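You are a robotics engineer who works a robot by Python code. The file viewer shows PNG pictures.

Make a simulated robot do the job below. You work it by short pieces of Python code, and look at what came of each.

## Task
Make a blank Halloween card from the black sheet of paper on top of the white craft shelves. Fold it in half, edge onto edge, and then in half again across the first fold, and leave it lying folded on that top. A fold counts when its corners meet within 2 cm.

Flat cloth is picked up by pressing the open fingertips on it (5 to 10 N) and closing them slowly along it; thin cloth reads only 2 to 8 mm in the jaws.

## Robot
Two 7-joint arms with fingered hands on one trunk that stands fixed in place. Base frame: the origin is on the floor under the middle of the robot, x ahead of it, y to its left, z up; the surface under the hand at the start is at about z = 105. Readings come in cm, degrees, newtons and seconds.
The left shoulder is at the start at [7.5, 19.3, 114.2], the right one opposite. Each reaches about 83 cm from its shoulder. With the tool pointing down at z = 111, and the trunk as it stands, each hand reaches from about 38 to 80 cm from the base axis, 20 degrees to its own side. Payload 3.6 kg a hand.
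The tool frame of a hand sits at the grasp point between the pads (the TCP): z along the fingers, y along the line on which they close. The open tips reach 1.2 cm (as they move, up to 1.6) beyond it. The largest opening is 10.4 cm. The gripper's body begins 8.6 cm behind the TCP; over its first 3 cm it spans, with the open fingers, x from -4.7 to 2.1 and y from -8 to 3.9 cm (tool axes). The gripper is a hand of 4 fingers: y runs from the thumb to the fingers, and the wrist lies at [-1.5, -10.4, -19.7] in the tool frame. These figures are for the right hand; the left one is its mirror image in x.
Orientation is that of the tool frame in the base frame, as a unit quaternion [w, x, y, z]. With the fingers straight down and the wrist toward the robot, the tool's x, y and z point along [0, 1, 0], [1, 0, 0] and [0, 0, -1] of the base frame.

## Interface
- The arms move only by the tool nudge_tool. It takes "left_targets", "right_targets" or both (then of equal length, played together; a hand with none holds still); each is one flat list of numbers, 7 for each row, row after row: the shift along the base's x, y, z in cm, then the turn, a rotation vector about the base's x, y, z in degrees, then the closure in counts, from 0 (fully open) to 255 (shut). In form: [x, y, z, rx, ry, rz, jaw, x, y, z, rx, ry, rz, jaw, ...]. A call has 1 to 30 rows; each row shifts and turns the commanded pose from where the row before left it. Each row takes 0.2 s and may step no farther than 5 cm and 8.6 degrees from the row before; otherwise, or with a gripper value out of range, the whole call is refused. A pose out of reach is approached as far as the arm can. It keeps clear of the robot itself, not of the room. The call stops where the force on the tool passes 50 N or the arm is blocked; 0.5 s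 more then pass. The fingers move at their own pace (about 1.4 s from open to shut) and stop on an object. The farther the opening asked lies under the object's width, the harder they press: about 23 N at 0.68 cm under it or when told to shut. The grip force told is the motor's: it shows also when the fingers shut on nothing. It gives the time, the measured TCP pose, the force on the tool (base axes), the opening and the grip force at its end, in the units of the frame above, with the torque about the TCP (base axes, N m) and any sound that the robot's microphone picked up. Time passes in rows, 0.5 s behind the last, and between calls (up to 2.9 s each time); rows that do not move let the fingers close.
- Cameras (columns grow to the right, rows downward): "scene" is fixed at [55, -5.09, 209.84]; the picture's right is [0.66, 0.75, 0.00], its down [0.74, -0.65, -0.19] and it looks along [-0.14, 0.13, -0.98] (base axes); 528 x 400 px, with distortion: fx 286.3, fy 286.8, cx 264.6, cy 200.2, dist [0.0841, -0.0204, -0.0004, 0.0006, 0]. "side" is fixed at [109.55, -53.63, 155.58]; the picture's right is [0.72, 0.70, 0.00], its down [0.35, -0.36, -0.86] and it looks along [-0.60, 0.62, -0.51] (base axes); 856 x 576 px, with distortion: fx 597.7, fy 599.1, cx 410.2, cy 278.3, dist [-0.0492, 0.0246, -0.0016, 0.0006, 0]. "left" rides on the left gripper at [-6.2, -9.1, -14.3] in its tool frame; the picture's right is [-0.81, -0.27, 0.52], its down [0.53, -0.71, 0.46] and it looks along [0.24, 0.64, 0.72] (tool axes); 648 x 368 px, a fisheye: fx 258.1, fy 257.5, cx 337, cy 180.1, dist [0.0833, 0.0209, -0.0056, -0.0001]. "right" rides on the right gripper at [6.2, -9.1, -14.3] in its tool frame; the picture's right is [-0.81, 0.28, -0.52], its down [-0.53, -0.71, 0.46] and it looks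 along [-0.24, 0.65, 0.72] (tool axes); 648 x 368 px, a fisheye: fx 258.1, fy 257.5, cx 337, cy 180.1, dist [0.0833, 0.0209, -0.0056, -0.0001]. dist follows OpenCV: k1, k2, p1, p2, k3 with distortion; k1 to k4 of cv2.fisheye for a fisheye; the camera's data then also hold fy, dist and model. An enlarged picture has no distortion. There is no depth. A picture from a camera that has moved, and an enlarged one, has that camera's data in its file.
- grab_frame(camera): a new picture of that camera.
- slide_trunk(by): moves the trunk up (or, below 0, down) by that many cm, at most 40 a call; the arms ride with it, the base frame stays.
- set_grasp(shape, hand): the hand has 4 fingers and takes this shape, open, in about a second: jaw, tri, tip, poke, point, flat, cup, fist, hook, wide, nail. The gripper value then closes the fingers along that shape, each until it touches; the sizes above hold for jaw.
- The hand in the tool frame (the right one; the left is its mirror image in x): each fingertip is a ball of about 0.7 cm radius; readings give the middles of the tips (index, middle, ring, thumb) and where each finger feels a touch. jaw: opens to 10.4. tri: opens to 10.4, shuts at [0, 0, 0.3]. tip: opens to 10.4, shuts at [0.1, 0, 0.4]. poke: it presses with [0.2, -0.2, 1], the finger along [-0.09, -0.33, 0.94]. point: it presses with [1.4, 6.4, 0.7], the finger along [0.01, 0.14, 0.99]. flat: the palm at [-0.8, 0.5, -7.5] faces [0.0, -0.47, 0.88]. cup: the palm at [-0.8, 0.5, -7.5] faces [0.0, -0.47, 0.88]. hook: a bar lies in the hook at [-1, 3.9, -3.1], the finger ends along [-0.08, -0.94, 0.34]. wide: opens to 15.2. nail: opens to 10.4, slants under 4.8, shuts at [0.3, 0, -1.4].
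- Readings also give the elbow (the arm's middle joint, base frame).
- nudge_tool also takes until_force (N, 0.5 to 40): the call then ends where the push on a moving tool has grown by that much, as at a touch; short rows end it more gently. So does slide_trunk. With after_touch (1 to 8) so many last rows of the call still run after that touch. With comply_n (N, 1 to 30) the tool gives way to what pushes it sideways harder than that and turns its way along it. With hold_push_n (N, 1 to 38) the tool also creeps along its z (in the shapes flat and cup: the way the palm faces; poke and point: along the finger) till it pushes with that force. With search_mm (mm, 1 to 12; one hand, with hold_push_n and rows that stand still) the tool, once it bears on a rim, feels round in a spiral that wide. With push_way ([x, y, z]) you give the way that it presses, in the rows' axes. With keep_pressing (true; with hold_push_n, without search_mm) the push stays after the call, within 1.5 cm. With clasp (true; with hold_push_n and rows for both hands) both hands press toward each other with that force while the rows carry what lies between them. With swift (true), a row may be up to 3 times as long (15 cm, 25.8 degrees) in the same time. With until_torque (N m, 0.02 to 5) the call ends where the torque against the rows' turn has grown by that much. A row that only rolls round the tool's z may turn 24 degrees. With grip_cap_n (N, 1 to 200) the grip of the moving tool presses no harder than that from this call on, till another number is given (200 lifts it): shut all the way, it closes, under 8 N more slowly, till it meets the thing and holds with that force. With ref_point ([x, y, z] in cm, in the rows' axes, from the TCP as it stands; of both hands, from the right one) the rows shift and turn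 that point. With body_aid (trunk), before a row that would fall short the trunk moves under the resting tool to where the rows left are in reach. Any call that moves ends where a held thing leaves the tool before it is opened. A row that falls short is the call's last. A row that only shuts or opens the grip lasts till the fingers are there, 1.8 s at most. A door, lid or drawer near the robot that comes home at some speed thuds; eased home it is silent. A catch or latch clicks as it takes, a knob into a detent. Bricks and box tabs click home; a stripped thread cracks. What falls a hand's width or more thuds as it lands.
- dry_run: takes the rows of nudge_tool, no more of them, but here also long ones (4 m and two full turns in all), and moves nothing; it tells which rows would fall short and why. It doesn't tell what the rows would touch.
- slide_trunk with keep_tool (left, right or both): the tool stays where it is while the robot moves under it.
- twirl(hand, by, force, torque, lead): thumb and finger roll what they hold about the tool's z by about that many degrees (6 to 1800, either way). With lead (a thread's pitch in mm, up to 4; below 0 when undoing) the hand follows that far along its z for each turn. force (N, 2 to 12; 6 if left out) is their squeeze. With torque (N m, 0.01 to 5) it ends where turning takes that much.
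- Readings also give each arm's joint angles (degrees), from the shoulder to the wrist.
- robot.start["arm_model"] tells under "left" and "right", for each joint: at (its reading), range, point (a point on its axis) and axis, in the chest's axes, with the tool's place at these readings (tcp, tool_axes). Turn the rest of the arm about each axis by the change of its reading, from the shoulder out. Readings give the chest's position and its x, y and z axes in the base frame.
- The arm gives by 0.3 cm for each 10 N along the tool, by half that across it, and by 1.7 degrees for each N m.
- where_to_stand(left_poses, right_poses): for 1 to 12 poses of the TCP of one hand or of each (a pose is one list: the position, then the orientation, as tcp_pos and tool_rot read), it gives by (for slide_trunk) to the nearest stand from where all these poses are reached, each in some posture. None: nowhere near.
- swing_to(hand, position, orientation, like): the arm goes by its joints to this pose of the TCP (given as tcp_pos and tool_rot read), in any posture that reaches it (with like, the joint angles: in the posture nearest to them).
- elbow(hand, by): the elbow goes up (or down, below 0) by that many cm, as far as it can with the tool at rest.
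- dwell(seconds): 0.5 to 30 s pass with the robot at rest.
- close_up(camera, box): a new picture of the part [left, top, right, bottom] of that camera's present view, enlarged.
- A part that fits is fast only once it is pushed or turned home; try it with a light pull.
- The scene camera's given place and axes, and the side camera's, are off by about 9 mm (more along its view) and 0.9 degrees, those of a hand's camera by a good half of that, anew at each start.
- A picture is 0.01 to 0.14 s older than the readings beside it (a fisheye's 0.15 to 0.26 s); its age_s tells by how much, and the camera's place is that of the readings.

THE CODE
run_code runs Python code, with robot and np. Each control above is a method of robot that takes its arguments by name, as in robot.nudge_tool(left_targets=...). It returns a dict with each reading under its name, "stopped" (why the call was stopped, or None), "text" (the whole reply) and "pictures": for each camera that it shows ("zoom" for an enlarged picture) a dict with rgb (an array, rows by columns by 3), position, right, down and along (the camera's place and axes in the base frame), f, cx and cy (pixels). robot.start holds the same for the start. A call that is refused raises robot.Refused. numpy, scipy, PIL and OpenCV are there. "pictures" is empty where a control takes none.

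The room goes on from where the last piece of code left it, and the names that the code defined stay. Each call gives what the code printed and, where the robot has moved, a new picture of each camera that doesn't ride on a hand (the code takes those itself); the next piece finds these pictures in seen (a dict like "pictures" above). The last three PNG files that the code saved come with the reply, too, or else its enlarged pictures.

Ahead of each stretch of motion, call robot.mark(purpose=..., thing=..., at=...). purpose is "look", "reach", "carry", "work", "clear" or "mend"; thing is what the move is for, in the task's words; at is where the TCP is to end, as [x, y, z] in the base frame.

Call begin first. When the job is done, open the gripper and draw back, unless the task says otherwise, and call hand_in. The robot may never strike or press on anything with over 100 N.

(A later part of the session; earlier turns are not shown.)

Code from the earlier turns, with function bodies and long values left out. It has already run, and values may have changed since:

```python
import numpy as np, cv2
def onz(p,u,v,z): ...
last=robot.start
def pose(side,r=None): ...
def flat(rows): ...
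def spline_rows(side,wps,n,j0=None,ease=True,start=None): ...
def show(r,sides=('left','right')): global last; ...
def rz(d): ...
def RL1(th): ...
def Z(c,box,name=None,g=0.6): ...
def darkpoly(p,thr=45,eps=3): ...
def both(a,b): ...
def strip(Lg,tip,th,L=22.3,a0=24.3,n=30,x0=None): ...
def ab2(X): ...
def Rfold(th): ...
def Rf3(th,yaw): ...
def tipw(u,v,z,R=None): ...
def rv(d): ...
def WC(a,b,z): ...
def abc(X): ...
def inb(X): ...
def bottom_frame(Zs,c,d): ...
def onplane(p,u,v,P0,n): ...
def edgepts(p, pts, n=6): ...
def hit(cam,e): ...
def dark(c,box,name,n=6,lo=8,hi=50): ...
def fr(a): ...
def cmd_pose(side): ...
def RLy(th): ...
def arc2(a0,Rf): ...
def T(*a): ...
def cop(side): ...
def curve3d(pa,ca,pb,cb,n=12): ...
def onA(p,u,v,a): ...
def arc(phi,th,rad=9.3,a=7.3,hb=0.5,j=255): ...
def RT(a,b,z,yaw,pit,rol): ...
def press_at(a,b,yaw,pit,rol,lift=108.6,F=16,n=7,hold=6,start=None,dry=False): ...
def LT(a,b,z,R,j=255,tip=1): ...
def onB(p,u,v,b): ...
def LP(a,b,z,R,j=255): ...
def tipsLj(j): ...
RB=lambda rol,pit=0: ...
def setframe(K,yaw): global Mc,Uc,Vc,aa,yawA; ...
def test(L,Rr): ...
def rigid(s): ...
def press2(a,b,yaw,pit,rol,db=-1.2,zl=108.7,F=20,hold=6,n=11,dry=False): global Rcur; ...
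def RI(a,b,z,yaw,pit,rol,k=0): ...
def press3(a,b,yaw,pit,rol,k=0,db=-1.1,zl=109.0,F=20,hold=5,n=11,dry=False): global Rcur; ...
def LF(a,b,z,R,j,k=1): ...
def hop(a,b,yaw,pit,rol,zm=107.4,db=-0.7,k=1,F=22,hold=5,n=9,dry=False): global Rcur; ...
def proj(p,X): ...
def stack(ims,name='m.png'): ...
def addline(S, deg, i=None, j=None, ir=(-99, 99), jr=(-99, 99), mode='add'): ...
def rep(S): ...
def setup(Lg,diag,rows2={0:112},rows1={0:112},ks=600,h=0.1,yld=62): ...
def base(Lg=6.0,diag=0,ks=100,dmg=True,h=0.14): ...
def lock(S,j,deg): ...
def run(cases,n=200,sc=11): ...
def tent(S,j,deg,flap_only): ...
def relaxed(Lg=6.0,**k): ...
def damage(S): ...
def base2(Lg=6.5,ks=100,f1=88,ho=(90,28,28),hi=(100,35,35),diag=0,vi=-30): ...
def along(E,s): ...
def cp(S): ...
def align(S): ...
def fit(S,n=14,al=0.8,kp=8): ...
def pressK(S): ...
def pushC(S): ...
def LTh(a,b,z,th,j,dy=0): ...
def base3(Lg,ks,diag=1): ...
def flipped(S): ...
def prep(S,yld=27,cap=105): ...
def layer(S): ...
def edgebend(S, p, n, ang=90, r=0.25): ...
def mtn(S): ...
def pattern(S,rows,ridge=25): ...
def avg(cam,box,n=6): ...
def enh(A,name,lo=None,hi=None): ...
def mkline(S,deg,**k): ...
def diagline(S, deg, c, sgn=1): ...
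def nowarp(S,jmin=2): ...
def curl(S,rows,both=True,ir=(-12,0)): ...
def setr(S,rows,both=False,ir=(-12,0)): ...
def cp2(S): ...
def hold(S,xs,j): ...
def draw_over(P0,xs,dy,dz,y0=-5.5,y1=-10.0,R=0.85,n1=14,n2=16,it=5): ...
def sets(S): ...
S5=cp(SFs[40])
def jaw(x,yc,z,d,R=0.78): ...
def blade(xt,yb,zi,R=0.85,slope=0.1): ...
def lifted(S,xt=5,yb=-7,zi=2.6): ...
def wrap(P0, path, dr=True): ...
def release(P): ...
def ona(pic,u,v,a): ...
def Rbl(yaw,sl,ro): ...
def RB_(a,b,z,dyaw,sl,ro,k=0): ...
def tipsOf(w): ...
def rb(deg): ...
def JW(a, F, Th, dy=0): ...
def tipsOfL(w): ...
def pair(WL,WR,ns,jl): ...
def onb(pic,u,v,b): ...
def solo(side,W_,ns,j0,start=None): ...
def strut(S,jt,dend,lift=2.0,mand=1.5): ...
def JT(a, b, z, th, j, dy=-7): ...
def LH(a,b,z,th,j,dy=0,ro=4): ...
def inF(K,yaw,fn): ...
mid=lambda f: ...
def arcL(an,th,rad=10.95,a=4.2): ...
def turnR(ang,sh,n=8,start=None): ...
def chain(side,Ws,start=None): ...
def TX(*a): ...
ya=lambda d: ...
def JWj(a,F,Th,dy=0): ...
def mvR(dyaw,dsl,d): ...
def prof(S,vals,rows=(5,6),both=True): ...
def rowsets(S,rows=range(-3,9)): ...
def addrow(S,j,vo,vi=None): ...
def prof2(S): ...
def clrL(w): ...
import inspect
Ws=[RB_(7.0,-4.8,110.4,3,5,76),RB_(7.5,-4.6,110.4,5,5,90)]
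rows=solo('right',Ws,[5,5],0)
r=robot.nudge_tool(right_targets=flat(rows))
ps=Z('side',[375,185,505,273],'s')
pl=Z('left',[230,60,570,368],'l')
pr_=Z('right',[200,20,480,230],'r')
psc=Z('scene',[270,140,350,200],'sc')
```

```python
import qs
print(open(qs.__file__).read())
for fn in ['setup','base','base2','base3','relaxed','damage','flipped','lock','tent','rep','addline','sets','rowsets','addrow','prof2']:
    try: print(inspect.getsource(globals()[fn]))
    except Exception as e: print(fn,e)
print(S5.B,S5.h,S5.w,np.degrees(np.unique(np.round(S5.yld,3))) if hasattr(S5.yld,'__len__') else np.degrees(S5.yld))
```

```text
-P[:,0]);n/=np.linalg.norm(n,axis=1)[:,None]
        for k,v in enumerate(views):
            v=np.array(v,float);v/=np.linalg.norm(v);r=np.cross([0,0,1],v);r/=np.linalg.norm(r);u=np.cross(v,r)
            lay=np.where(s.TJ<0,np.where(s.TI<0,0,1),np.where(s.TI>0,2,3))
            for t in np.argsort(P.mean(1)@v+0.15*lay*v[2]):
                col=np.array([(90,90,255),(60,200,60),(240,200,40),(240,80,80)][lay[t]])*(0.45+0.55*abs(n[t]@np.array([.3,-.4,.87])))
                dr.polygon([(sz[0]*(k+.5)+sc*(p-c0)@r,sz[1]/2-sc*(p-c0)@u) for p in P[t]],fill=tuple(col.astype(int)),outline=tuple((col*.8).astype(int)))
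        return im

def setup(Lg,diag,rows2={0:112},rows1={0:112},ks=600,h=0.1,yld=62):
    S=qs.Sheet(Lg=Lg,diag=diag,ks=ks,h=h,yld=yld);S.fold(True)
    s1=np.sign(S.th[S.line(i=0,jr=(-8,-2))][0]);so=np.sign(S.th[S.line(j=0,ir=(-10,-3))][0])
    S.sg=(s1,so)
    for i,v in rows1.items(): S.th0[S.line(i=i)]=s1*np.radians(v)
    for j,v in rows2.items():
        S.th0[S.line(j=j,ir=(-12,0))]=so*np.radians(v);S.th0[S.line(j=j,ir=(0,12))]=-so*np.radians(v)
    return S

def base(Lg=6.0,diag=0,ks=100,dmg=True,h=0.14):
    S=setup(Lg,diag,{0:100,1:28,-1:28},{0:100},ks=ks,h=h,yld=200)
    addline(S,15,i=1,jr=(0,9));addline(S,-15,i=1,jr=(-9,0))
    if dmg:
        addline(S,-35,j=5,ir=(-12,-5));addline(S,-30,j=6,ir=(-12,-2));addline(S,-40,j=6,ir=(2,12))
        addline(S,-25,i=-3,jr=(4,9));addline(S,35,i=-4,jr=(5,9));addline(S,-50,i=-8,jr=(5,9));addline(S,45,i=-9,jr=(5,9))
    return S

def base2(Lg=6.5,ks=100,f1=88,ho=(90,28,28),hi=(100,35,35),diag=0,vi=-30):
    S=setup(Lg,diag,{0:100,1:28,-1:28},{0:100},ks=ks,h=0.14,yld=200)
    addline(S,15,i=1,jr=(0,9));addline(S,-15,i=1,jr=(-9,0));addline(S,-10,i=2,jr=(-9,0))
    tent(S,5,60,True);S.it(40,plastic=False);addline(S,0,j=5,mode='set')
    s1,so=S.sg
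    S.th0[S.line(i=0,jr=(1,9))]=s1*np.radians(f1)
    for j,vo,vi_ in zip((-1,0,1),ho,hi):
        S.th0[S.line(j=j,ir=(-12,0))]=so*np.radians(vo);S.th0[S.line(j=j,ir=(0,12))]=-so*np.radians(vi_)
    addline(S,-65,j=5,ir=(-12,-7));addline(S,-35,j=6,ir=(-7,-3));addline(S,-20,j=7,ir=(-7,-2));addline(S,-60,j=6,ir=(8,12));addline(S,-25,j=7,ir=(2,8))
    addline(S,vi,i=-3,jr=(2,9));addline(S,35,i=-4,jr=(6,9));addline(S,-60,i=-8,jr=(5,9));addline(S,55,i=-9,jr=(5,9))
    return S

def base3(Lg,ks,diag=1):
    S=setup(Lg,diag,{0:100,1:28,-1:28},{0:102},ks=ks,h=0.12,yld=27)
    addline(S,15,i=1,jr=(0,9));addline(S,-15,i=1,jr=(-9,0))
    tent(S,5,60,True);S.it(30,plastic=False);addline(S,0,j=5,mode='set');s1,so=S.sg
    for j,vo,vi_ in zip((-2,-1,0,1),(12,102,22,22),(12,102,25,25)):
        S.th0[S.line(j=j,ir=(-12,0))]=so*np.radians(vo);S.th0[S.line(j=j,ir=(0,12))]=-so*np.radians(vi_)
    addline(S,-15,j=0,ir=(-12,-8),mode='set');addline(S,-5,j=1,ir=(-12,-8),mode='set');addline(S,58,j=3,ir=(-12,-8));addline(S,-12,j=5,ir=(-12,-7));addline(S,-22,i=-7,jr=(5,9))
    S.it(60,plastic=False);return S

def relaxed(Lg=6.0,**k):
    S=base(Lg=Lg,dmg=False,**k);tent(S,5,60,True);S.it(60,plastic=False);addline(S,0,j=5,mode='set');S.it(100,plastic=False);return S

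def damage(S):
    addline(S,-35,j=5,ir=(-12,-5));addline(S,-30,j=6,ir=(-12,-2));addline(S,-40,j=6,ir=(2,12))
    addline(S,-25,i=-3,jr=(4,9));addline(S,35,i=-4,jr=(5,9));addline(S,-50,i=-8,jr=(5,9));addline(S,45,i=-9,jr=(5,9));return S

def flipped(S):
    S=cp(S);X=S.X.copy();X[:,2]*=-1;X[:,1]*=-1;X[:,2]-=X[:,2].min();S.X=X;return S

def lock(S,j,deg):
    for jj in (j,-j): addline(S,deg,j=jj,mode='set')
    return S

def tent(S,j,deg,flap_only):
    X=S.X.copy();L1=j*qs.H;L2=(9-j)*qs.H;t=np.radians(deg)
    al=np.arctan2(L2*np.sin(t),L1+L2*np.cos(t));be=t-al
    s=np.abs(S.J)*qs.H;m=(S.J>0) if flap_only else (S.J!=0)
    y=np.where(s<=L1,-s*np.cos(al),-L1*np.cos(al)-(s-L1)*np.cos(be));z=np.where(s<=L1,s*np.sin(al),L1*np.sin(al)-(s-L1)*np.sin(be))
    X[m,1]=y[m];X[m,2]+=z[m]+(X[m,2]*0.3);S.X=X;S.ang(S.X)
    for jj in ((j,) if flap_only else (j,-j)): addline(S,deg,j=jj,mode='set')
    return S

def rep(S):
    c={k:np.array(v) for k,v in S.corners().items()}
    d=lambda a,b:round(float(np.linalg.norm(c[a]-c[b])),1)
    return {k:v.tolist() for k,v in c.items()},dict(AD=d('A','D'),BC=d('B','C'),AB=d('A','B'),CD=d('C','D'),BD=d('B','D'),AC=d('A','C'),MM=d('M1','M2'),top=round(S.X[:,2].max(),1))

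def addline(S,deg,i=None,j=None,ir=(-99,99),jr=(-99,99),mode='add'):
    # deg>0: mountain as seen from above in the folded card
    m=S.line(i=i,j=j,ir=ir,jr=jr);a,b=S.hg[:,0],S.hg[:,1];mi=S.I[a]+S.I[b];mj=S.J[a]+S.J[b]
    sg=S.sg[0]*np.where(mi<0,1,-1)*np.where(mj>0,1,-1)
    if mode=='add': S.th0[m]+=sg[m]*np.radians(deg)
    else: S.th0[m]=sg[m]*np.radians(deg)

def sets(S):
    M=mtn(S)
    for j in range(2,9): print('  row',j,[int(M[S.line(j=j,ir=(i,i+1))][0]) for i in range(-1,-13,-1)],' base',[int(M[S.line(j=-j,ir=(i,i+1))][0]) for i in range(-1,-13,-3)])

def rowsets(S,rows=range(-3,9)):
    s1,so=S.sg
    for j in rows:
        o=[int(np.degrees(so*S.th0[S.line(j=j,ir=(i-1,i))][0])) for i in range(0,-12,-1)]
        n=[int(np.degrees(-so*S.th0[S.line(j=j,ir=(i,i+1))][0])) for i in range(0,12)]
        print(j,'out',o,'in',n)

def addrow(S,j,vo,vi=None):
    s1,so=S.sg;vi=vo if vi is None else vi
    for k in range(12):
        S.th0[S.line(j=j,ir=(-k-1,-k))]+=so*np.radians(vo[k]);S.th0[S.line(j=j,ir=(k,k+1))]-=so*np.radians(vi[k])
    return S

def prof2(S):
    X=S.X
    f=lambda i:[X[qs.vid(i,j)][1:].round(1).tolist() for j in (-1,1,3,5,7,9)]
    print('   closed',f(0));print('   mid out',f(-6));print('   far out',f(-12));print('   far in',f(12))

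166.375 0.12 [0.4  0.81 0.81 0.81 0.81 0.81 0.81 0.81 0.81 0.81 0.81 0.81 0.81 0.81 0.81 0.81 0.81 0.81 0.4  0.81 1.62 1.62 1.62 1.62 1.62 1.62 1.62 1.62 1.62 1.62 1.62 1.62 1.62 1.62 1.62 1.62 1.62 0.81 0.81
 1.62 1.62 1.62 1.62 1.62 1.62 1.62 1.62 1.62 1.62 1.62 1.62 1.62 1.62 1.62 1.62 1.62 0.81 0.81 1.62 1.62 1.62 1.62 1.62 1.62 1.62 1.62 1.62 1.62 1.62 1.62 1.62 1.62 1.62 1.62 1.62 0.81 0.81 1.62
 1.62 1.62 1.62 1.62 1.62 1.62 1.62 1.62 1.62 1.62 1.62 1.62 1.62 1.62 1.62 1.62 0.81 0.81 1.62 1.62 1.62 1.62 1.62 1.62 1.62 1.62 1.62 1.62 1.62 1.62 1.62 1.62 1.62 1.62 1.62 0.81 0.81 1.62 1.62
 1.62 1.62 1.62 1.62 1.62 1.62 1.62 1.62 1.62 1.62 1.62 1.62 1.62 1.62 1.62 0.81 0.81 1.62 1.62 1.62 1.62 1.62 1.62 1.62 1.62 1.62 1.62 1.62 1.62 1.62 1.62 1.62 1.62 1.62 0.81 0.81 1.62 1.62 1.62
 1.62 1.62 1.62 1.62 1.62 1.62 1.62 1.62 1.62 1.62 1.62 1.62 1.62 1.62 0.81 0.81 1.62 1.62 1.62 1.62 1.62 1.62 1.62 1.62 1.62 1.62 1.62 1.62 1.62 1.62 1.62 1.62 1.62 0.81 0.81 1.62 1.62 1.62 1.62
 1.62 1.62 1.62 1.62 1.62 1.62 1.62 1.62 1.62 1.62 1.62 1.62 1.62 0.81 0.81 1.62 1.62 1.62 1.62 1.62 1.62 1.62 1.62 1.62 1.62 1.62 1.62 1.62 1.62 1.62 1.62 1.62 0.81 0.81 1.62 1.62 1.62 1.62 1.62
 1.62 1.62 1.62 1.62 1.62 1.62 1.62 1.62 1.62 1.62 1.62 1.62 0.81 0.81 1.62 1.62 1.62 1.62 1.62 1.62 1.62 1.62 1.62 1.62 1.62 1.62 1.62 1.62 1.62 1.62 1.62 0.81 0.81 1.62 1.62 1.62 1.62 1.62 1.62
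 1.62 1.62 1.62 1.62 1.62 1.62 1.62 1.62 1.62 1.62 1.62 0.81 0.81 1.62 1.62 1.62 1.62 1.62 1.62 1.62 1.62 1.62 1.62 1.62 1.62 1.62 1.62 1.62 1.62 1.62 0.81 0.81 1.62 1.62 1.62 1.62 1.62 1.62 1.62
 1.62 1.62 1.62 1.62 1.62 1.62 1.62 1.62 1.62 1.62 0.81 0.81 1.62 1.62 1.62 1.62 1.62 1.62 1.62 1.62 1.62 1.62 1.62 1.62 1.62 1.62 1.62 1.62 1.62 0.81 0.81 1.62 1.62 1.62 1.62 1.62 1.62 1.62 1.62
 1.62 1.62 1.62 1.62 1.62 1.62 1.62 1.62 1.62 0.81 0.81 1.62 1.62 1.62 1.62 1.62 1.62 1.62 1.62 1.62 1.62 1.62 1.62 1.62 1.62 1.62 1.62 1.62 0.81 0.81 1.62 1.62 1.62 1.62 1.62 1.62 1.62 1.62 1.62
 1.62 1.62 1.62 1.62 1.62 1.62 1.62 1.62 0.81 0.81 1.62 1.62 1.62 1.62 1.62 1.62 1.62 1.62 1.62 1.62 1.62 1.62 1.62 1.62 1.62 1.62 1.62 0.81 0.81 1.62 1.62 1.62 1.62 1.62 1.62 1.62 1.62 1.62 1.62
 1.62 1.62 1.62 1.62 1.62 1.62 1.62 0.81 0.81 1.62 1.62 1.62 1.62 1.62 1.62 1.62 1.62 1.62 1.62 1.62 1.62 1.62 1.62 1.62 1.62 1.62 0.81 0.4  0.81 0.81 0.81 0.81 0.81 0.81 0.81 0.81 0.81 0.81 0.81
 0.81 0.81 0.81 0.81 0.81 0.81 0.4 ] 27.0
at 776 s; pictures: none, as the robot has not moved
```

```python
print(open(qs.__file__).read()[:7000])
rowsets(S5,range(-4,9));print(rep(S5))
```

```text
j in range(-9,9):
                a,b,c,d=vid(i,j),vid(i+1,j),vid(i+1,j+1),vid(i,j+1)
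                dd=diag if diag in(0,1) else (i+j)%2
                T+=[(a,b,c),(a,c,d)] if dd==0 else [(a,b,d),(b,c,d)]
        s.T=np.array(T); I,J=np.meshgrid(np.arange(-12,13),np.arange(-9,10),indexing='ij'); s.I=I.ravel(); s.J=J.ravel()
        s.X0=np.stack([s.I*H,s.J*H,0*s.I+0.0],1); s.N=len(s.X0); s.B=Lg**3; s.h=h
        s.w=H*H*np.where(abs(s.I)==12,.5,1)*np.where(abs(s.J)==9,.5,1)
        E={}
        for t in T:
            for k in range(3): E[(t[k],t[(k+1)%3])]=t[(k+2)%3]
        s.hg=np.array([(a,b,c,E[(b,a)]) for (a,b),c in E.items() if a<b and (b,a) in E])
        s.E=np.array(sorted({(min(a,b),max(a,b)) for a,b in E})); s.L=np.linalg.norm(s.X0[s.E[:,0]]-s.X0[s.E[:,1]],axis=1)
        s.k=s.B*((s.X0[s.hg[:,0]]-s.X0[s.hg[:,1]])**2).sum(1)/(H*H)
        s.ks=ks*s.B/H**2; s.kc=40*s.B/H**2
        s.th0=np.zeros(len(s.hg)); s.yld=np.radians(yld); s.prev=None; s.TI=s.I[s.T].mean(1); s.TJ=s.J[s.T].mean(1)
        s.pins={}; s.balls=[]; s.fext=np.zeros((s.N,3)); s.g=1.0
    def ang(s,X):
        p0,p1,p2,p3=[X[s.hg[:,k]] for k in range(4)]
        e=p1-p0;l=np.sqrt(dot(e,e));a=p2-p0;b=p3-p0;n1=cr(e,a);n2=cr(b,e)
        th=np.arctan2(dot(cr(n2,n1),e)/l,dot(n1,n2))
        if s.prev is not None: th=s.prev+(th-s.prev+np.pi)%(2*np.pi)-np.pi
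        g2=n1*(l/dot(n1,n1))[:,None];g3=n2*(l/dot(n2,n2))[:,None]
        wa=(dot(a,e)/l**2)[:,None];wb=(dot(b,e)/l**2)[:,None]
        return th,np.concatenate([-(1-wa)*g2-(1-wb)*g3,-wa*g2-wb*g3,g2,g3],1)
    def contacts(s,X):
        P=X[s.T];c=P.mean(1);e1=P[:,1]-P[:,0];e2=P[:,2]-P[:,0];n=cr(e1,e2);A=np.sqrt(dot(n,n));n=n/A[:,None]
        pr=cKDTree(X).sparse_distance_matrix(cKDTree(c),1.1,output_type='ndarray');v=pr['i'];t=pr['j']
        Iv,Jv,It,Jt=s.I[v],s.J[v],s.TI[t],s.TJ[t]
        near=np.maximum(abs(Iv-It),abs(Jv-Jt))<0.9
        sg=np.zeros(len(v))
        m1=(Iv*It<0)&(abs(Jv-Jt)<3)&((Jv*Jt>=0)|(abs(Jv)+abs(Jt)<1.7))
        sg[m1]=s.s1
        m2=(Iv>=0)&(It>0)&(Jv*Jt<0)&s.two
        sg[m2]=-s.s1
        k=(sg!=0)&~near;v,t,sg=v[k],t[k],sg[k]
        r=X[v]-P[t,0];dd=dot(r,n[t])*sg
        b1=dot(cr(r,e2[t]),n[t])/A[t];b2=dot(cr(e1[t],r),n[t])/A[t];b0=1-b1-b2
        k=(dd<s.h+0.02)&(dd>-0.35)&(np.minimum(np.minimum(b0,b1),b2)>-0.08)
        v,t,sg,dd=v[k],t[k],sg[k],dd[k];nn=n[t]*sg[:,None]
        return np.c_[v,s.T[t]],np.concatenate([nn,-b0[k,None]*nn,-b1[k,None]*nn,-b2[k,None]*nn],1),dd-s.h
    def it(s,n=100,damp=0.3,mx=0.15,plastic=True,tol=2e-3):
        N3=3*s.N
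        def jac(ids,G): 
            cols=(ids[:,:,None]*3+np.arange(3)).reshape(len(ids),-1)
            return sp.csr_matrix((G.ravel(),cols.ravel(),np.arange(len(ids)+1)*G.shape[1]),shape=(len(ids),N3))
        for q in range(n):
            X=s.X;th,G=s.ang(X);s.prev=th
            if plastic: s.th0=np.clip(np.clip(s.th0,th-s.Y,th+s.Y),-s.cap,s.cap)
            Js=[jac(s.hg,G*np.sqrt(s.k)[:,None])];rs=[(th-s.th0)*np.sqrt(s.k)]
            d=X[s.E[:,0]]-X[s.E[:,1]];l=np.sqrt(dot(d,d));d=d/l[:,None]
            Js.append(jac(s.E,np.c_[d,-d]*np.sqrt(s.ks)));rs.append((l-s.L)*np.sqrt(s.ks))
            ids,Gc,pen=s.contacts(X)
            if len(ids): Js.append(jac(ids,Gc*np.sqrt(s.kc)*np.where(pen<0,1,.15)[:,None]));rs.append(np.minimum(pen,0)*np.sqrt(s.kc))
            for c,R in s.balls:
                P=X[s.T]
                for wt in ((1,0,0),(0,1,0),(0,0,1),(.5,.5,0),(0,.5,.5),(.5,0,.5),(1/3,1/3,1/3)):
                    Q=np.einsum('k,tkj->tj',np.array(wt,float),P)-c;dq=np.sqrt(dot(Q,Q));m=dq<R
                    if m.any():
                        nn=Q[m]/dq[m,None];Js.append(jac(s.T[m],np.concatenate([nn*x for x in wt],1)*np.sqrt(s.kc)));rs.append((dq[m]-R)*np.sqrt(s.kc))
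            J=sp.vstack(Js).tocsr();r=np.concatenate(rs);g=(J.T@r).reshape(-1,3)-s.fext;g[:,2]+=s.w*s.g
            D=np.ones((s.N,3))*damp*s.B/125
            m=X[:,2]<0.02;g[m,2]+=s.kc*np.minimum(X[m,2],0);D[m,2]+=s.kc*np.where(X[m,2]<0,1,.01);D[m,:2]+=3
            for v,p in s.pins.items():
                p=np.array(p,float);ok=~np.isnan(p);kp=getattr(s,'kp',s.kc);g[v,ok]+=kp*(X[v,ok]-p[ok]);D[v,ok]+=kp
            ten=np.abs(l-s.L)*s.ks/l*0.3
            Lp=sp.coo_matrix((np.r_[ten,ten,-ten,-ten],(np.r_[s.E[:,0],s.E[:,1],s.E[:,0],s.E[:,1]],np.r_[s.E[:,0],s.E[:,1],s.E[:,1],s.E[:,0]])),shape=(s.N,s.N))
            Hh=(J.T@J+sp.diags(D.ravel())+sp.kron(Lp,sp.eye(3))).tocsc()
            dx=-splu(Hh,permc_spec='MMD_AT_PLUS_A',diag_pivot_thresh=0,options=dict(SymmetricMode=True)).solve(g.ravel()).reshape(-1,3)
            mm=np.sqrt(dot(dx,dx).max());s.X=X+dx*min(1,mx/mm)
            if mm<tol: break
        return q,mm
    def line(s,i=None,j=None,ir=(-99,99),jr=(-99,99)):
        a,b=s.hg[:,0],s.hg[:,1]
        m=((s.I[a]==i)&(s.I[b]==i)) if i is not None else ((s.J[a]==j)&(s.J[b]==j))
        mi=(s.I[a]+s.I[b])/2;mj=(s.J[a]+s.J[b])/2
        return m&(mi>=ir[0])&(mi<=ir[1])&(mj>=jr[0])&(mj<=jr[1])
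    def fold(s,two=True):
        I,J,h=s.I,s.J,s.h; x=np.abs(I)*H; n=(np.sign(I)+1)*h/2; s.two=two; s.s1=-1; s.prev=None
        if not two: s.X=np.stack([x,J*H,n],1)
        else:
            z=np.where(J<0,n,np.where(J>0,3*h-n,1.5*h)); y=-np.abs(J)*H+np.where(J==0,(h-n)*2-h,0)
            s.X=np.stack([x,y,z],1)
        s.th,_=s.ang(s.X); s.prev=s.th
    def corners(s):
        g=lambda i,j:s.X[vid(i,j)].round(1).tolist()
        return dict(A=g(12,-9),B=g(12,9),C=g(-12,9),D=g(-12,-9),M1=g(0,-9),M2=g(0,9),K=g(0,0),Ho=g(-12,0),Hi=g(12,0))
    def draw(s,views=((0,-1,.55),(1,0.05,.15),(-1,.2,.6),(0,-.05,1)),sc=13,sz=(300,230)):
        im=Image.new('RGB',(sz[0]*len(views),sz[1]),'white');dr=ImageDraw.Draw(im);c0=np.array([s.X[:,0].mean(),s.X[:,1].mean(),2])
        P=s.X[s.T];n=cr(P[:,1]-P[:,0],P[:,2]-P[:,0]);n/=np.linalg.norm(n,axis=1)[:,None]
        for k,v in enumerate(views):
            v=np.array(v,float);v/=np.linalg.norm(v);r=np.cross([0,0,1],v);r/=np.linalg.norm(r);u=np.cross(v,r)
            lay=np.where(s.TJ<0,np.where(s.TI<0,0,1),np.where(s.TI>0,2,3))
            for t in np.argsort(P.mean(1)@v+0.15*lay*v[2]):
                col=np.array([(90,90,255),(60,200,60),(240,200,40),(240,80,80)][lay[t]])*(0.45+0.55*abs(n[t]@np.array([.3,-.4,.87])))
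                dr.polygon([(sz[0]*(k+.5)+sc*(p-c0)@r,sz[1]/2-sc*(p-c0)@u) for p in P[t]],fill=tuple(col.astype(int)),outline=tupl
-4 out [0, 0, 0, 0, 0, 0, 0, 0, 0, 0, 0, 0] in [-1, -1, -1, -1, -1, -1, 0, 0, 0, 0, 0, 0]
-3 out [-3, -3, -4, -3, -2, -1, 0, 0, 2, 3, 6, 7] in [-3, -2, -2, -2, -2, -2, -1, 0, 0, 1, 2, 4]
-2 out [8, 7, 6, 5, 4, 4, 5, 7, 9, 11, 13, 16] in [7, 7, 7, 7, 7, 6, 7, 8, 9, 10, 10, 10]
-1 out [100, 101, 102, 103, 102, 101, 100, 99, 97, 95, 93, 90] in [99, 99, 99, 98, 98, 97, 96, 94, 93, 91, 89, 89]
0 out [25, 25, 24, 24, 22, 21, 19, 16, 5, 2, -1, -3] in [28, 27, 27, 27, 27, 27, 27, 27, 28, 29, 30, 31]
1 out [25, 25, 24, 23, 23, 21, 19, 17, 0, -2, -4, -5] in [28, 28, 28, 28, 27, 27, 27, 28, 28, 28, 27, 28]
2 out [0, 1, 0, 0, 0, -1, -2, -4, -5, -6, -7, -7] in [0, 0, 1, 1, 0, 0, 0, 0, 0, 0, 0, 0]
3 out [0, 0, 0, 0, 0, -1, -1, -1, 56, 55, 52, 50] in [0, 0, 0, 0, -1, -1, -1, -1, -1, -1, -1, -1]
4 out [0, 0, 0, 0, 0, -1, -1, -2, -2, -2, -2, -2] in [-1, -1, -1, -1, -2, -2, -2, -2, -2, -2, -2, -2]
5 out [0, 0, 0, 0, 0, 0, 0, -3, -4, -4, -3, -1] in [-1, -1, -1, -2, -3, -3, -3, -4, -3, -3, -3, -3]
6 out [0, 0, 0, 0, 0, 0, 0, 0, 0, 0, 0, 1] in [0, 0, -1, -1, -3, -3, -4, -5, -5, -4, -5, -4]
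7 out [0, 0, 0, 0, 0, 0, 0, 0, 0, 0, 0, 1] in [0, -1, -2, -2, -2, -3, -5, -6, -7, -8, -9, -9]
8 out [0, 0, 0, 0, 0, 0, 0, 0, 0, 0, 0, 1] in [0, -1, -2, -4, -4, -4, -4, -5, -5, -5, -5, -4]
({'A': [14.5, -10.3, 0.1], 'B': [14.4, -11.9, 0.9], 'C': [14.2, -11.0, 5.8], 'D': [14.7, -10.0, -0.0], 'M1': [-0.5, -9.5, 0.4], 'M2': [-0.5, -11.2, 2.8], 'K': [-0.3, 0.1, 1.6], 'Ho': [14.9, -0.7, 1.7], 'Hi': [14.9, -0.9, 1.7]}, {'AD': 0.4, 'BC': 5.0, 'AB': 1.8, 'CD': 5.9, 'BD': 2.1, 'AC': 5.8, 'MM': 2.9, 'top': np.float64(5.8)})
at 776 s; pictures: none, as the robot has not moved
```

```python
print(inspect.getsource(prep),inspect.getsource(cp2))
print(np.degrees(np.unique(S5.Y.round(3))) if hasattr(S5,'Y') else None)
def addbase(S,rows,deg):
    S=cp2(S)
    for j in rows: addrow(S,j,[deg]*12)
    return S
Sn=prof(S5,[45,45,45,45,45,40,35,25,0,0,0,0],rows=(5,6))
Sf=prof(S5,[27,27,27,27,27,27,27,20,0,0,0,0],rows=(5,))
run([('now',Sn),('now+b-3',addbase(Sn,[-3],27)),('now+b-3-4',addbase(Sn,[-3,-4],27)),('flat+b-3',addbase(Sf,[-3],27)),('flat+b-3-4',addbase(Sf,[-3,-4],27))],n=150)
```

```text
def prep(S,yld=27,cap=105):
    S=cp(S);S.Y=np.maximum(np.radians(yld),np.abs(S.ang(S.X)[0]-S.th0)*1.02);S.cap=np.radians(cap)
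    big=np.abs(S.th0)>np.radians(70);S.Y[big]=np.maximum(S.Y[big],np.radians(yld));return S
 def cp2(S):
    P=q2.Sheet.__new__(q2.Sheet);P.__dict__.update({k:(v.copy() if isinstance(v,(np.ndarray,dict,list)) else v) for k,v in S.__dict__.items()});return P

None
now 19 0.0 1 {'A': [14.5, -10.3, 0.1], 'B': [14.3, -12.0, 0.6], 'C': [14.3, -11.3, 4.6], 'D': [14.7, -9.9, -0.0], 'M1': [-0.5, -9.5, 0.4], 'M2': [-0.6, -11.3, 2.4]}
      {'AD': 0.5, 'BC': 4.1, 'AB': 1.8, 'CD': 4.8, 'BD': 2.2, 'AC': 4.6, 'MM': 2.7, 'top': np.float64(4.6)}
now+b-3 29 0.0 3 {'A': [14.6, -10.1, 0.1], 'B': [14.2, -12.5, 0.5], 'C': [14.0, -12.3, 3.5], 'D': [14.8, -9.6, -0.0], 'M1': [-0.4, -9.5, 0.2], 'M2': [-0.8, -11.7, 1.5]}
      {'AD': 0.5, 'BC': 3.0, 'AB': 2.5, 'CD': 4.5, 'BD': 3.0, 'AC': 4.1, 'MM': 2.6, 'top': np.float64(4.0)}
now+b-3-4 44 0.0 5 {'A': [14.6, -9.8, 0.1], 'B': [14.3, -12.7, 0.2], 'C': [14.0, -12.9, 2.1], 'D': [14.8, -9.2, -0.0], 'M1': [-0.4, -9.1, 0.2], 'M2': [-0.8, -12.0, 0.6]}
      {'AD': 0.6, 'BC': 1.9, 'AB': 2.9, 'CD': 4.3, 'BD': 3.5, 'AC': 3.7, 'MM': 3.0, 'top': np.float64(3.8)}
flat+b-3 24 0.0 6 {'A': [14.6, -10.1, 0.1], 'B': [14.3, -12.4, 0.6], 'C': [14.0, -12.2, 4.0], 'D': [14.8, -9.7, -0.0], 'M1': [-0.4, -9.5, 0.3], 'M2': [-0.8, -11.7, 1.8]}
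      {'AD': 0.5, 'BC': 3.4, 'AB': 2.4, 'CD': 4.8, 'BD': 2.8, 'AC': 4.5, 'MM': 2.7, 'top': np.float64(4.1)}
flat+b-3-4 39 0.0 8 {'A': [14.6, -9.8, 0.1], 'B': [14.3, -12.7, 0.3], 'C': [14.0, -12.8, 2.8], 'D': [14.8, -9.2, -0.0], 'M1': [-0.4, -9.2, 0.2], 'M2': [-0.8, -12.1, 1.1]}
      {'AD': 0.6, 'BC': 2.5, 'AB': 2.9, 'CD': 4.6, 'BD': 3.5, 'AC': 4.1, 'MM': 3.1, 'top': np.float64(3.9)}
at 776 s; pictures: m.png
```

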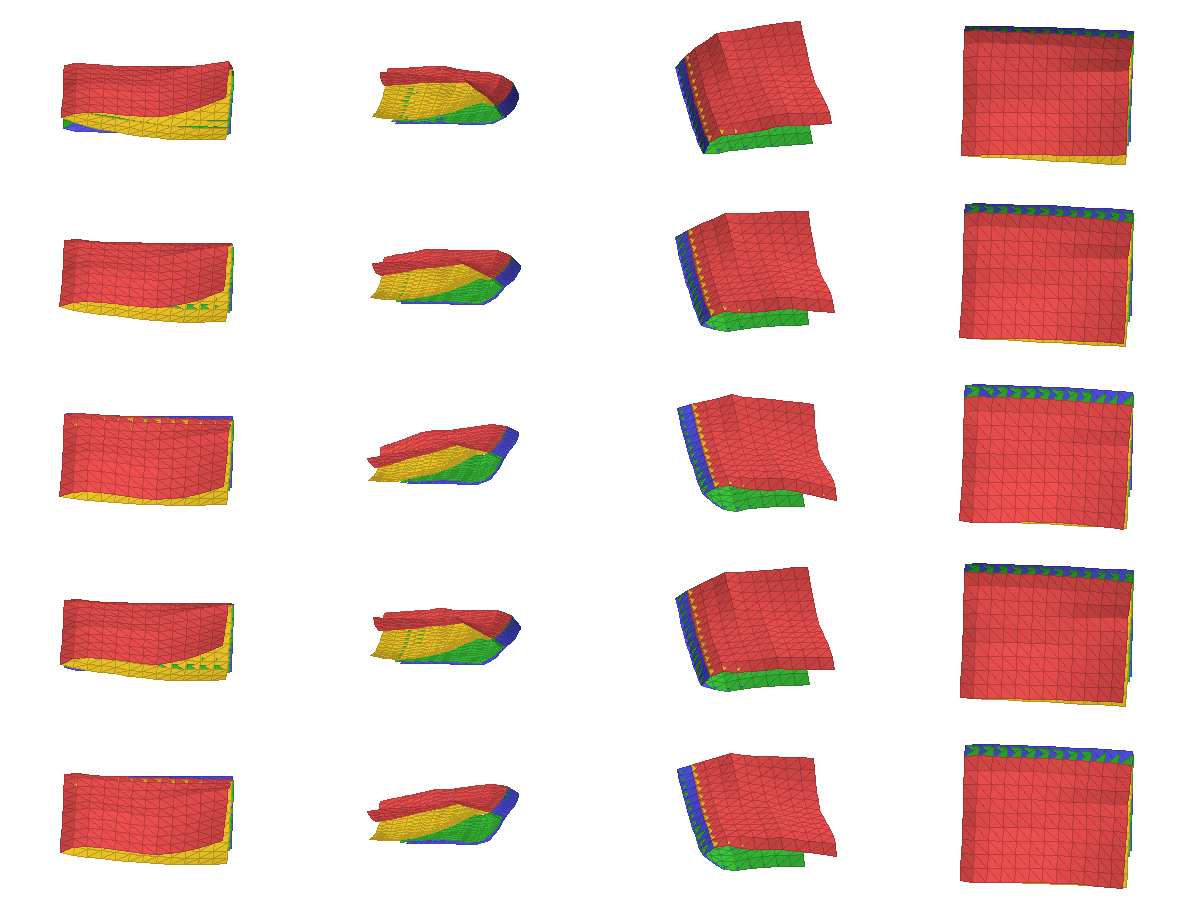

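```python
pR,RR=pose('right');print('right cam',abc(pR+RR@np.array([6.2,-9.1,-14.3])).round(1),'wrist',abc(pR+RR@np.array([-1.5,-10.4,-19.7])).round(1))
def Lpts(w): return {k:abc(w[0]+w[1]@np.array(v)).round(1).tolist() for k,v in dict(cam=[-6.2,-9.1,-14.3],wrist=[1.5,-10.4,-19.7]).items()}
Ws=[LH(17.2,-1.0,1.6,92,22,77,5),LH(17.2,0.5,7.5,92,22,72,5),LH(11,-0.5,9,92,30,40,4),LH(2.6,-0.6,8.0,92,40,7,4)]
for w in Ws: print(tipsOfL(w),Lpts(w),clrL(w))
Wd=[LH(2.6,-1.4,6.3,92,40,7,4),LH(2.6,-0.9,0.9,92,40,7,4)]
for w in Wd: print(tipsOfL(w),Lpts(w))
print(robot.dry_run(left_targets=flat(chain('left',Ws+Wd)))['text'])
```

```text
right cam [-13.6  -8.5 117.5] wrist [-17.6 -13.  110.2]
[[17.2, -1.0, 106.6], [17.6, 0.7, 106.5], [18.1, 2.3, 106.8], [6.7, 2.1, 108.0]] {'cam': [3.6, -3.3, 122.9], 'wrist': [4.8, 4.5, 128.3]} {'wrist': 4.7, 'body1': 16.4, 'body2': 16.7, 'pip': 20.4, 'body3': 5.3}
[[17.2, 0.5, 112.5], [17.7, 2.1, 112.4], [18.4, 3.7, 112.7], [7.0, 4.5, 113.9]] {'cam': [3.5, -0.5, 128.9], 'wrist': [5.3, 7.2, 134.2]} {'wrist': 3.9, 'body1': 16.1, 'body2': 16.5, 'pip': 20.1, 'body3': 4.8}
[[11.0, -0.5, 114.0], [12.3, 0.6, 113.8], [13.7, 1.6, 114.1], [4.7, 8.1, 114.9]] {'cam': [-1.1, 6.5, 130.0], 'wrist': [4.4, 12.3, 135.0]} {'wrist': 0.8, 'body1': 14.1, 'body2': 14.4, 'pip': 17.2, 'body3': 3.4}
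[[2.6, -0.6, 113.0], [4.3, -0.4, 112.8], [6.0, -0.3, 113.1], [2.0, 9.7, 113.5]] {'cam': [-3.6, 12.3, 128.6], 'wrist': [4.3, 14.3, 133.5]} {'wrist': -0.3, 'body1': 9.5, 'body2': 9.8, 'pip': 10.7, 'body3': 3.1}
[[2.6, -1.4, 111.3], [4.3, -1.2, 111.1], [6.0, -1.1, 111.4], [2.0, 8.9, 111.8]] {'cam': [-3.6, 11.5, 126.9], 'wrist': [4.3, 13.5, 131.8]}
[[2.6, -0.9, 105.9], [4.3, -0.7, 105.7], [6.0, -0.6, 106.0], [2.0, 9.4, 106.4]] {'cam': [-3.6, 12.0, 121.5], 'wrist': [4.3, 14.0, 126.4]}
left hand would fall short: row 6 (row 6: joint 4 at its end (1 is at the shoulder); short by 2.9 cm and 0.0 degrees; the last pose is in reach with the trunk moved by -5.0 cm; with body_aid the robot looks for a place from which the rows are in reach)
left fingertips at the last pose, as now bent (base frame): [[38.8, 21.4, 105.8], [39.0, 23.1, 105.7], [39.3, 24.8, 105.9], [27.9, 23.6, 106.3]]
at 776 s; pictures: scene, side
```

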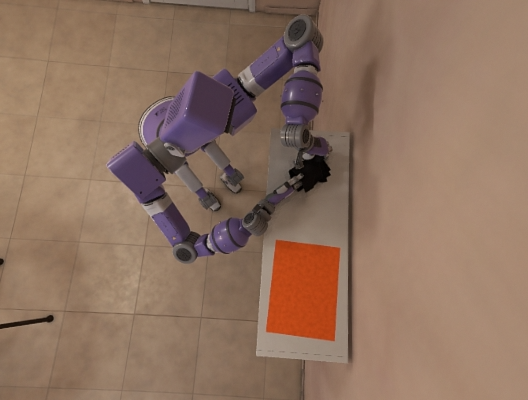

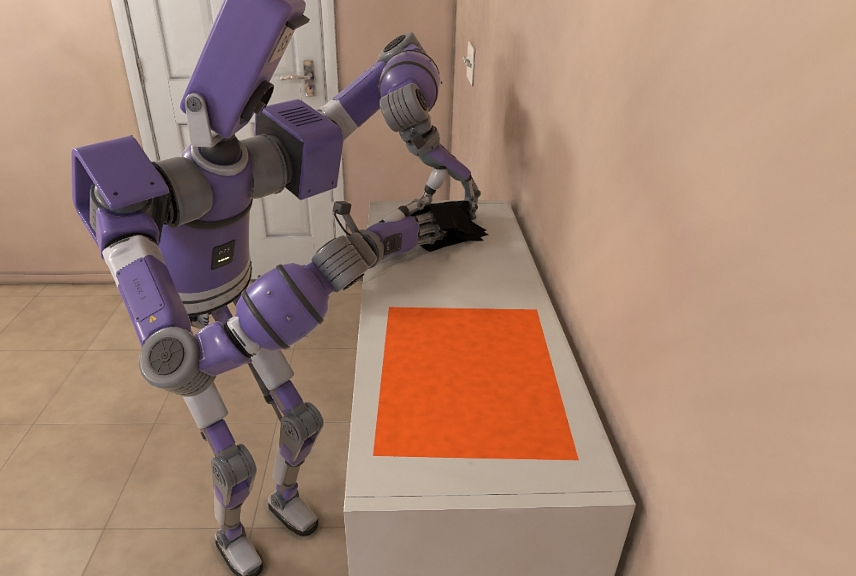

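```python
def LT_(a,b,z,th,j,dy=0,ro=4): return LF(a,b,105+z,rb(ro)@rz(dy)@RLy(th),j,3)
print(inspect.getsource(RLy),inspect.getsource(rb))
def dr(Ws,side='left'):
    t=robot.dry_run(**{side+'_targets':flat(chain(side,Ws))})['text'];return t.split('\n')[0][:260]
for nm,w in dict(a=LH(2.6,-0.9,0.9,86,230,7,4),a2=LH(3.2,-0.9,0.9,90,200,7,4),b=LT_(2.2,-0.9,1.0,92,22,97,-2),b2=LT_(2.2,-0.9,1.0,92,22,90,-2),b3=LT_(2.2,-0.9,1.0,88,22,97,-5),b4=LT_(2.2,-0.9,1.0,97,22,97,-8)).items():
    up=(w[0]+np.array([0,0,6.]),w[1],w[2])
    print(nm,tipsOfL(w),Lpts(w));print('   ',dr([LH(17.2,-1.0,1.6,92,22,77,5),LH(17.2,0.5,6.5,92,22,77,5),up,w]))
```

```text
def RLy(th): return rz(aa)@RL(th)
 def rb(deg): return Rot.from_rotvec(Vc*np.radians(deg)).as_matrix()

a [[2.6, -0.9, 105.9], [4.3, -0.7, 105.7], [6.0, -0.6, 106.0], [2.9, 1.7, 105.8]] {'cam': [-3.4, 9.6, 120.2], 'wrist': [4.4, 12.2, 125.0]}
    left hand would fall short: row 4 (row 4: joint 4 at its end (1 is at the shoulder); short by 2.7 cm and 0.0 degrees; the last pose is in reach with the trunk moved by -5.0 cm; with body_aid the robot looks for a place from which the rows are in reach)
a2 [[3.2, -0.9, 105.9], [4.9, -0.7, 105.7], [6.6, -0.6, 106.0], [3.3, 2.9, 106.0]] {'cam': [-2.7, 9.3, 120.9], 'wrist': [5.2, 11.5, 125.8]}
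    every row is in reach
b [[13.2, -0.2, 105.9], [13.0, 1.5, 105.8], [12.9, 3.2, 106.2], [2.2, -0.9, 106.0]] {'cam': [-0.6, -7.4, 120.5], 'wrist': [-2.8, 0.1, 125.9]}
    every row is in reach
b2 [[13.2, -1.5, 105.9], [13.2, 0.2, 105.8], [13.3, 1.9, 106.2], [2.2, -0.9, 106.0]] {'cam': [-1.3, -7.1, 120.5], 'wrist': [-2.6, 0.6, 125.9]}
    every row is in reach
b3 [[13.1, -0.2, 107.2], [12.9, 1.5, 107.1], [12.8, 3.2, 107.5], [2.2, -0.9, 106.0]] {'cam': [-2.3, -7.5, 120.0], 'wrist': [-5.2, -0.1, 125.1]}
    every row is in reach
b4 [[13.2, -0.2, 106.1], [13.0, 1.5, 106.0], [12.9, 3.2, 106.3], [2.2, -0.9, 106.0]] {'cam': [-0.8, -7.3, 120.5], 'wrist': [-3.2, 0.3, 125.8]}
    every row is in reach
at 776 s; pictures: scene, side
```

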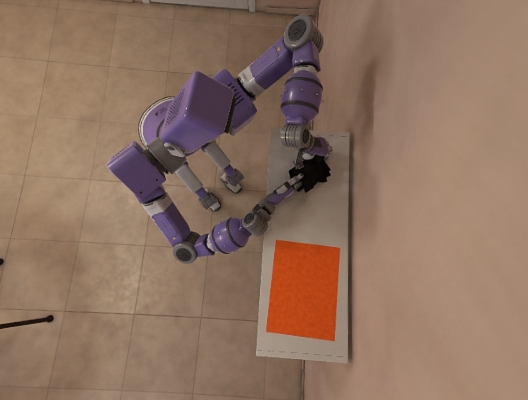

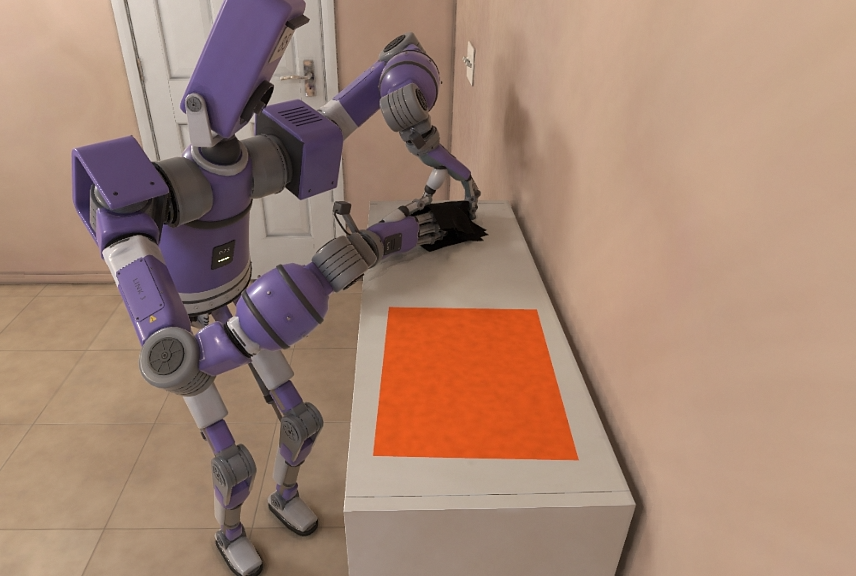

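```python
Ws=[LH(17.2,-1.0,1.5,92,22,77,5),LH(16.8,1.2,5.5,91,22,86,1),LT_(3.0,1.0,7.3,90,22,95,-3),LT_(2.2,-1.0,7.4,90,22,97,-3)]
for w in Ws: print(tipsOfL(w),clrL(w))
rows=spline_rows('left',Ws,14,j0=22,start=cmd_pose('left'))
t=robot.dry_run(left_targets=flat(rows))['text'];print(t)
if t.startswith('every'):
    robot.mark(purpose='mend',thing='black sheet of paper',at=Ws[-1][0].round(1).tolist())
    r=robot.nudge_tool(left_targets=flat(rows));show(r)
    ps=Z('side',[375,185,505,273],'s');pl=Z('left',[230,60,570,368],'l');psc=Z('scene',[270,140,350,200],'sc')
```

```text
[[17.2, -1.0, 106.5], [17.6, 0.7, 106.4], [18.1, 2.3, 106.7], [6.7, 2.1, 107.9]] {'wrist': 4.7, 'body1': 16.4, 'body2': 16.7, 'pip': 20.4, 'body3': 5.3}
[[16.8, 1.2, 110.5], [16.9, 2.9, 110.4], [17.1, 4.6, 110.8], [5.9, 2.6, 111.0]] {'wrist': 2.1, 'body1': 13.6, 'body2': 13.7, 'pip': 17.9, 'body3': 2.8}
[[14.0, 1.4, 112.8], [13.9, 3.1, 112.7], [13.8, 4.8, 113.1], [3.0, 1.0, 112.3]] {'wrist': -1.1, 'body1': 9.7, 'body2': 9.6, 'pip': 14.1, 'body3': -0.4}
[[13.2, -0.3, 112.9], [13.0, 1.4, 112.8], [12.9, 3.1, 113.2], [2.2, -1.0, 112.4]] {'wrist': -0.9, 'body1': 9.6, 'body2': 9.5, 'pip': 14.0, 'body3': -0.3}
every row is in reach
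left fingertips at the last pose, as now bent (base frame): [[40.5, 31.9, 112.8], [38.9, 32.2, 112.8], [37.2, 32.4, 113.2], [38.4, 21.0, 112.3]]
t 778.9 stopped None
left tcp uvz [  8.94   9.44 112.74] F [-0.1, 0.0, -0.5] T [0.01, -0.04, 0.04] gap 9.49 grip 0.0 q [13.2, 143.0, 39.8, 123.0, 110.6, -101.6, 135.7] elbow [-13.45   1.98 138.12]
   tips [[6.27, 14.33, 112.64], [4.92, 13.34, 112.62], [3.55, 12.36, 113.05], [12.18, 4.77, 112.13]]
right tcp uvz [ 11.39   1.79 109.99] F [-0.1, -0.1, 0.5] T [0.01, -0.02, 0.01] gap 0.0 grip 0.1 q [85.7, 15.5, -56.0, 104.3, -69.6, 45.4, -131.3] elbow [ 40.25 -32.19  98.19]
   tips [[13.14, 11.63, 110.58], [12.64, 12.36, 108.18], [13.28, 11.25, 106.16], [15.48, 8.07, 113.84]]
  | left joints allow a turn about the tool's z of: [290.0, -40.0]
  | chest position: [5.83, 0.06, 115.03]
at 779 s; pictures: scene, side, s.png, l.png, sc.png
```

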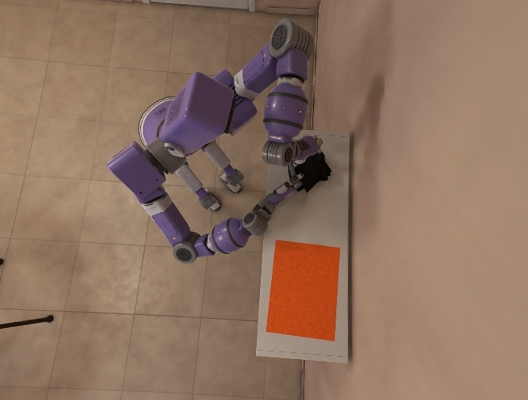

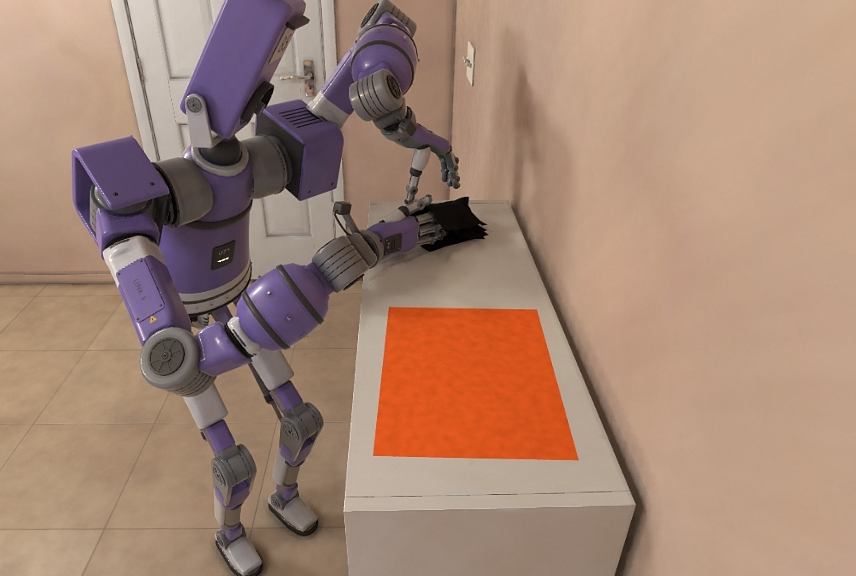

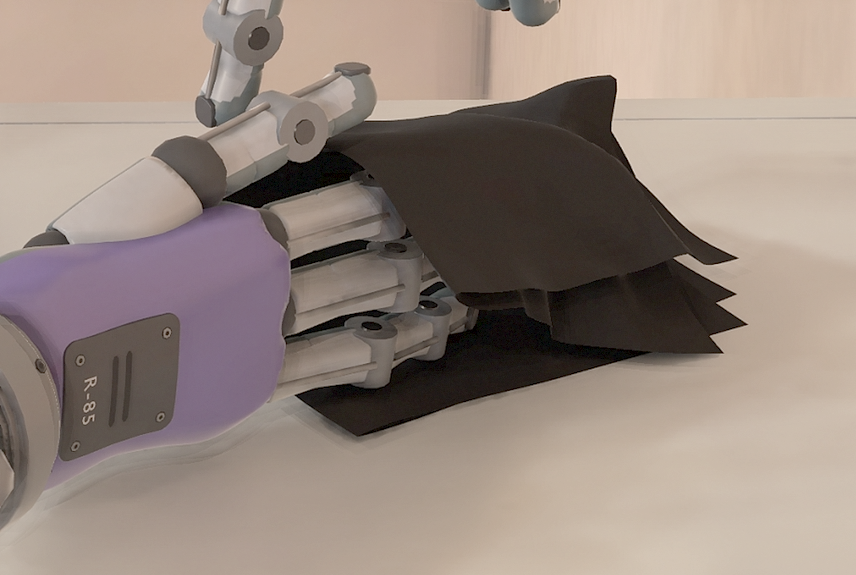

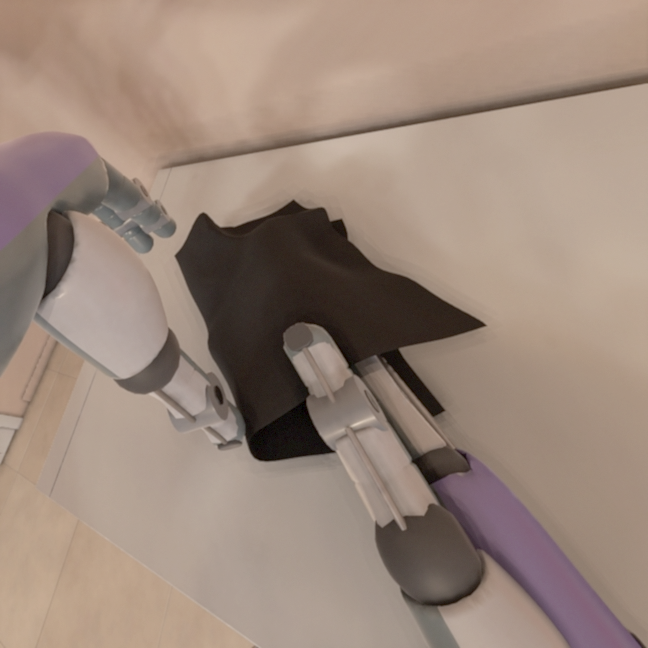

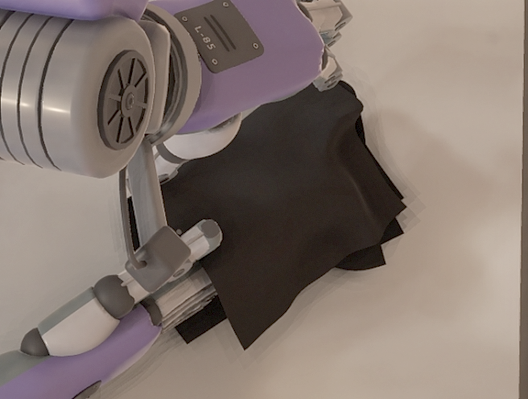

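```python
pr_=Z('right',[200,20,480,230],'r')
pl2=Z('left',[300,140,450,290],'l2',0.45)
print('M2',T((ps,462,303),(pl,487,325),(psc,245,350)))
print('C',T((ps,738,258),(psc,407,207)))
print('B',T((ps,723,352),(psc,385,265)))
print('ridge3',T((ps,612,76),(pl,205,214)),T((ps,612,76),(pl,178,258)))
print(abc(np.array(last['left_fingertips'])@pose('left')[1].T+pose('left')[0]).round(1))
```

```text
M2 ([3.0, -11.4, 110.0], [0.07, 0.21, 0.24])
C ([15.7, -7.5, 106.7], [0.04, 0.04])
B ([13.5, -9.7, 105.1], [0.01, 0.01])
ridge3 ([14.3, -2.5, 110.9], [0.08, 0.08]) ([15.5, 0.9, 108.7], [1.39, 1.39])
[[ 13.2  -0.1 112.6]
 [ 13.    1.5 112.6]
 [ 12.8   3.2 113. ]
 [  2.1  -1.  112.1]]
at 779 s; pictures: r.png, l2.png
```

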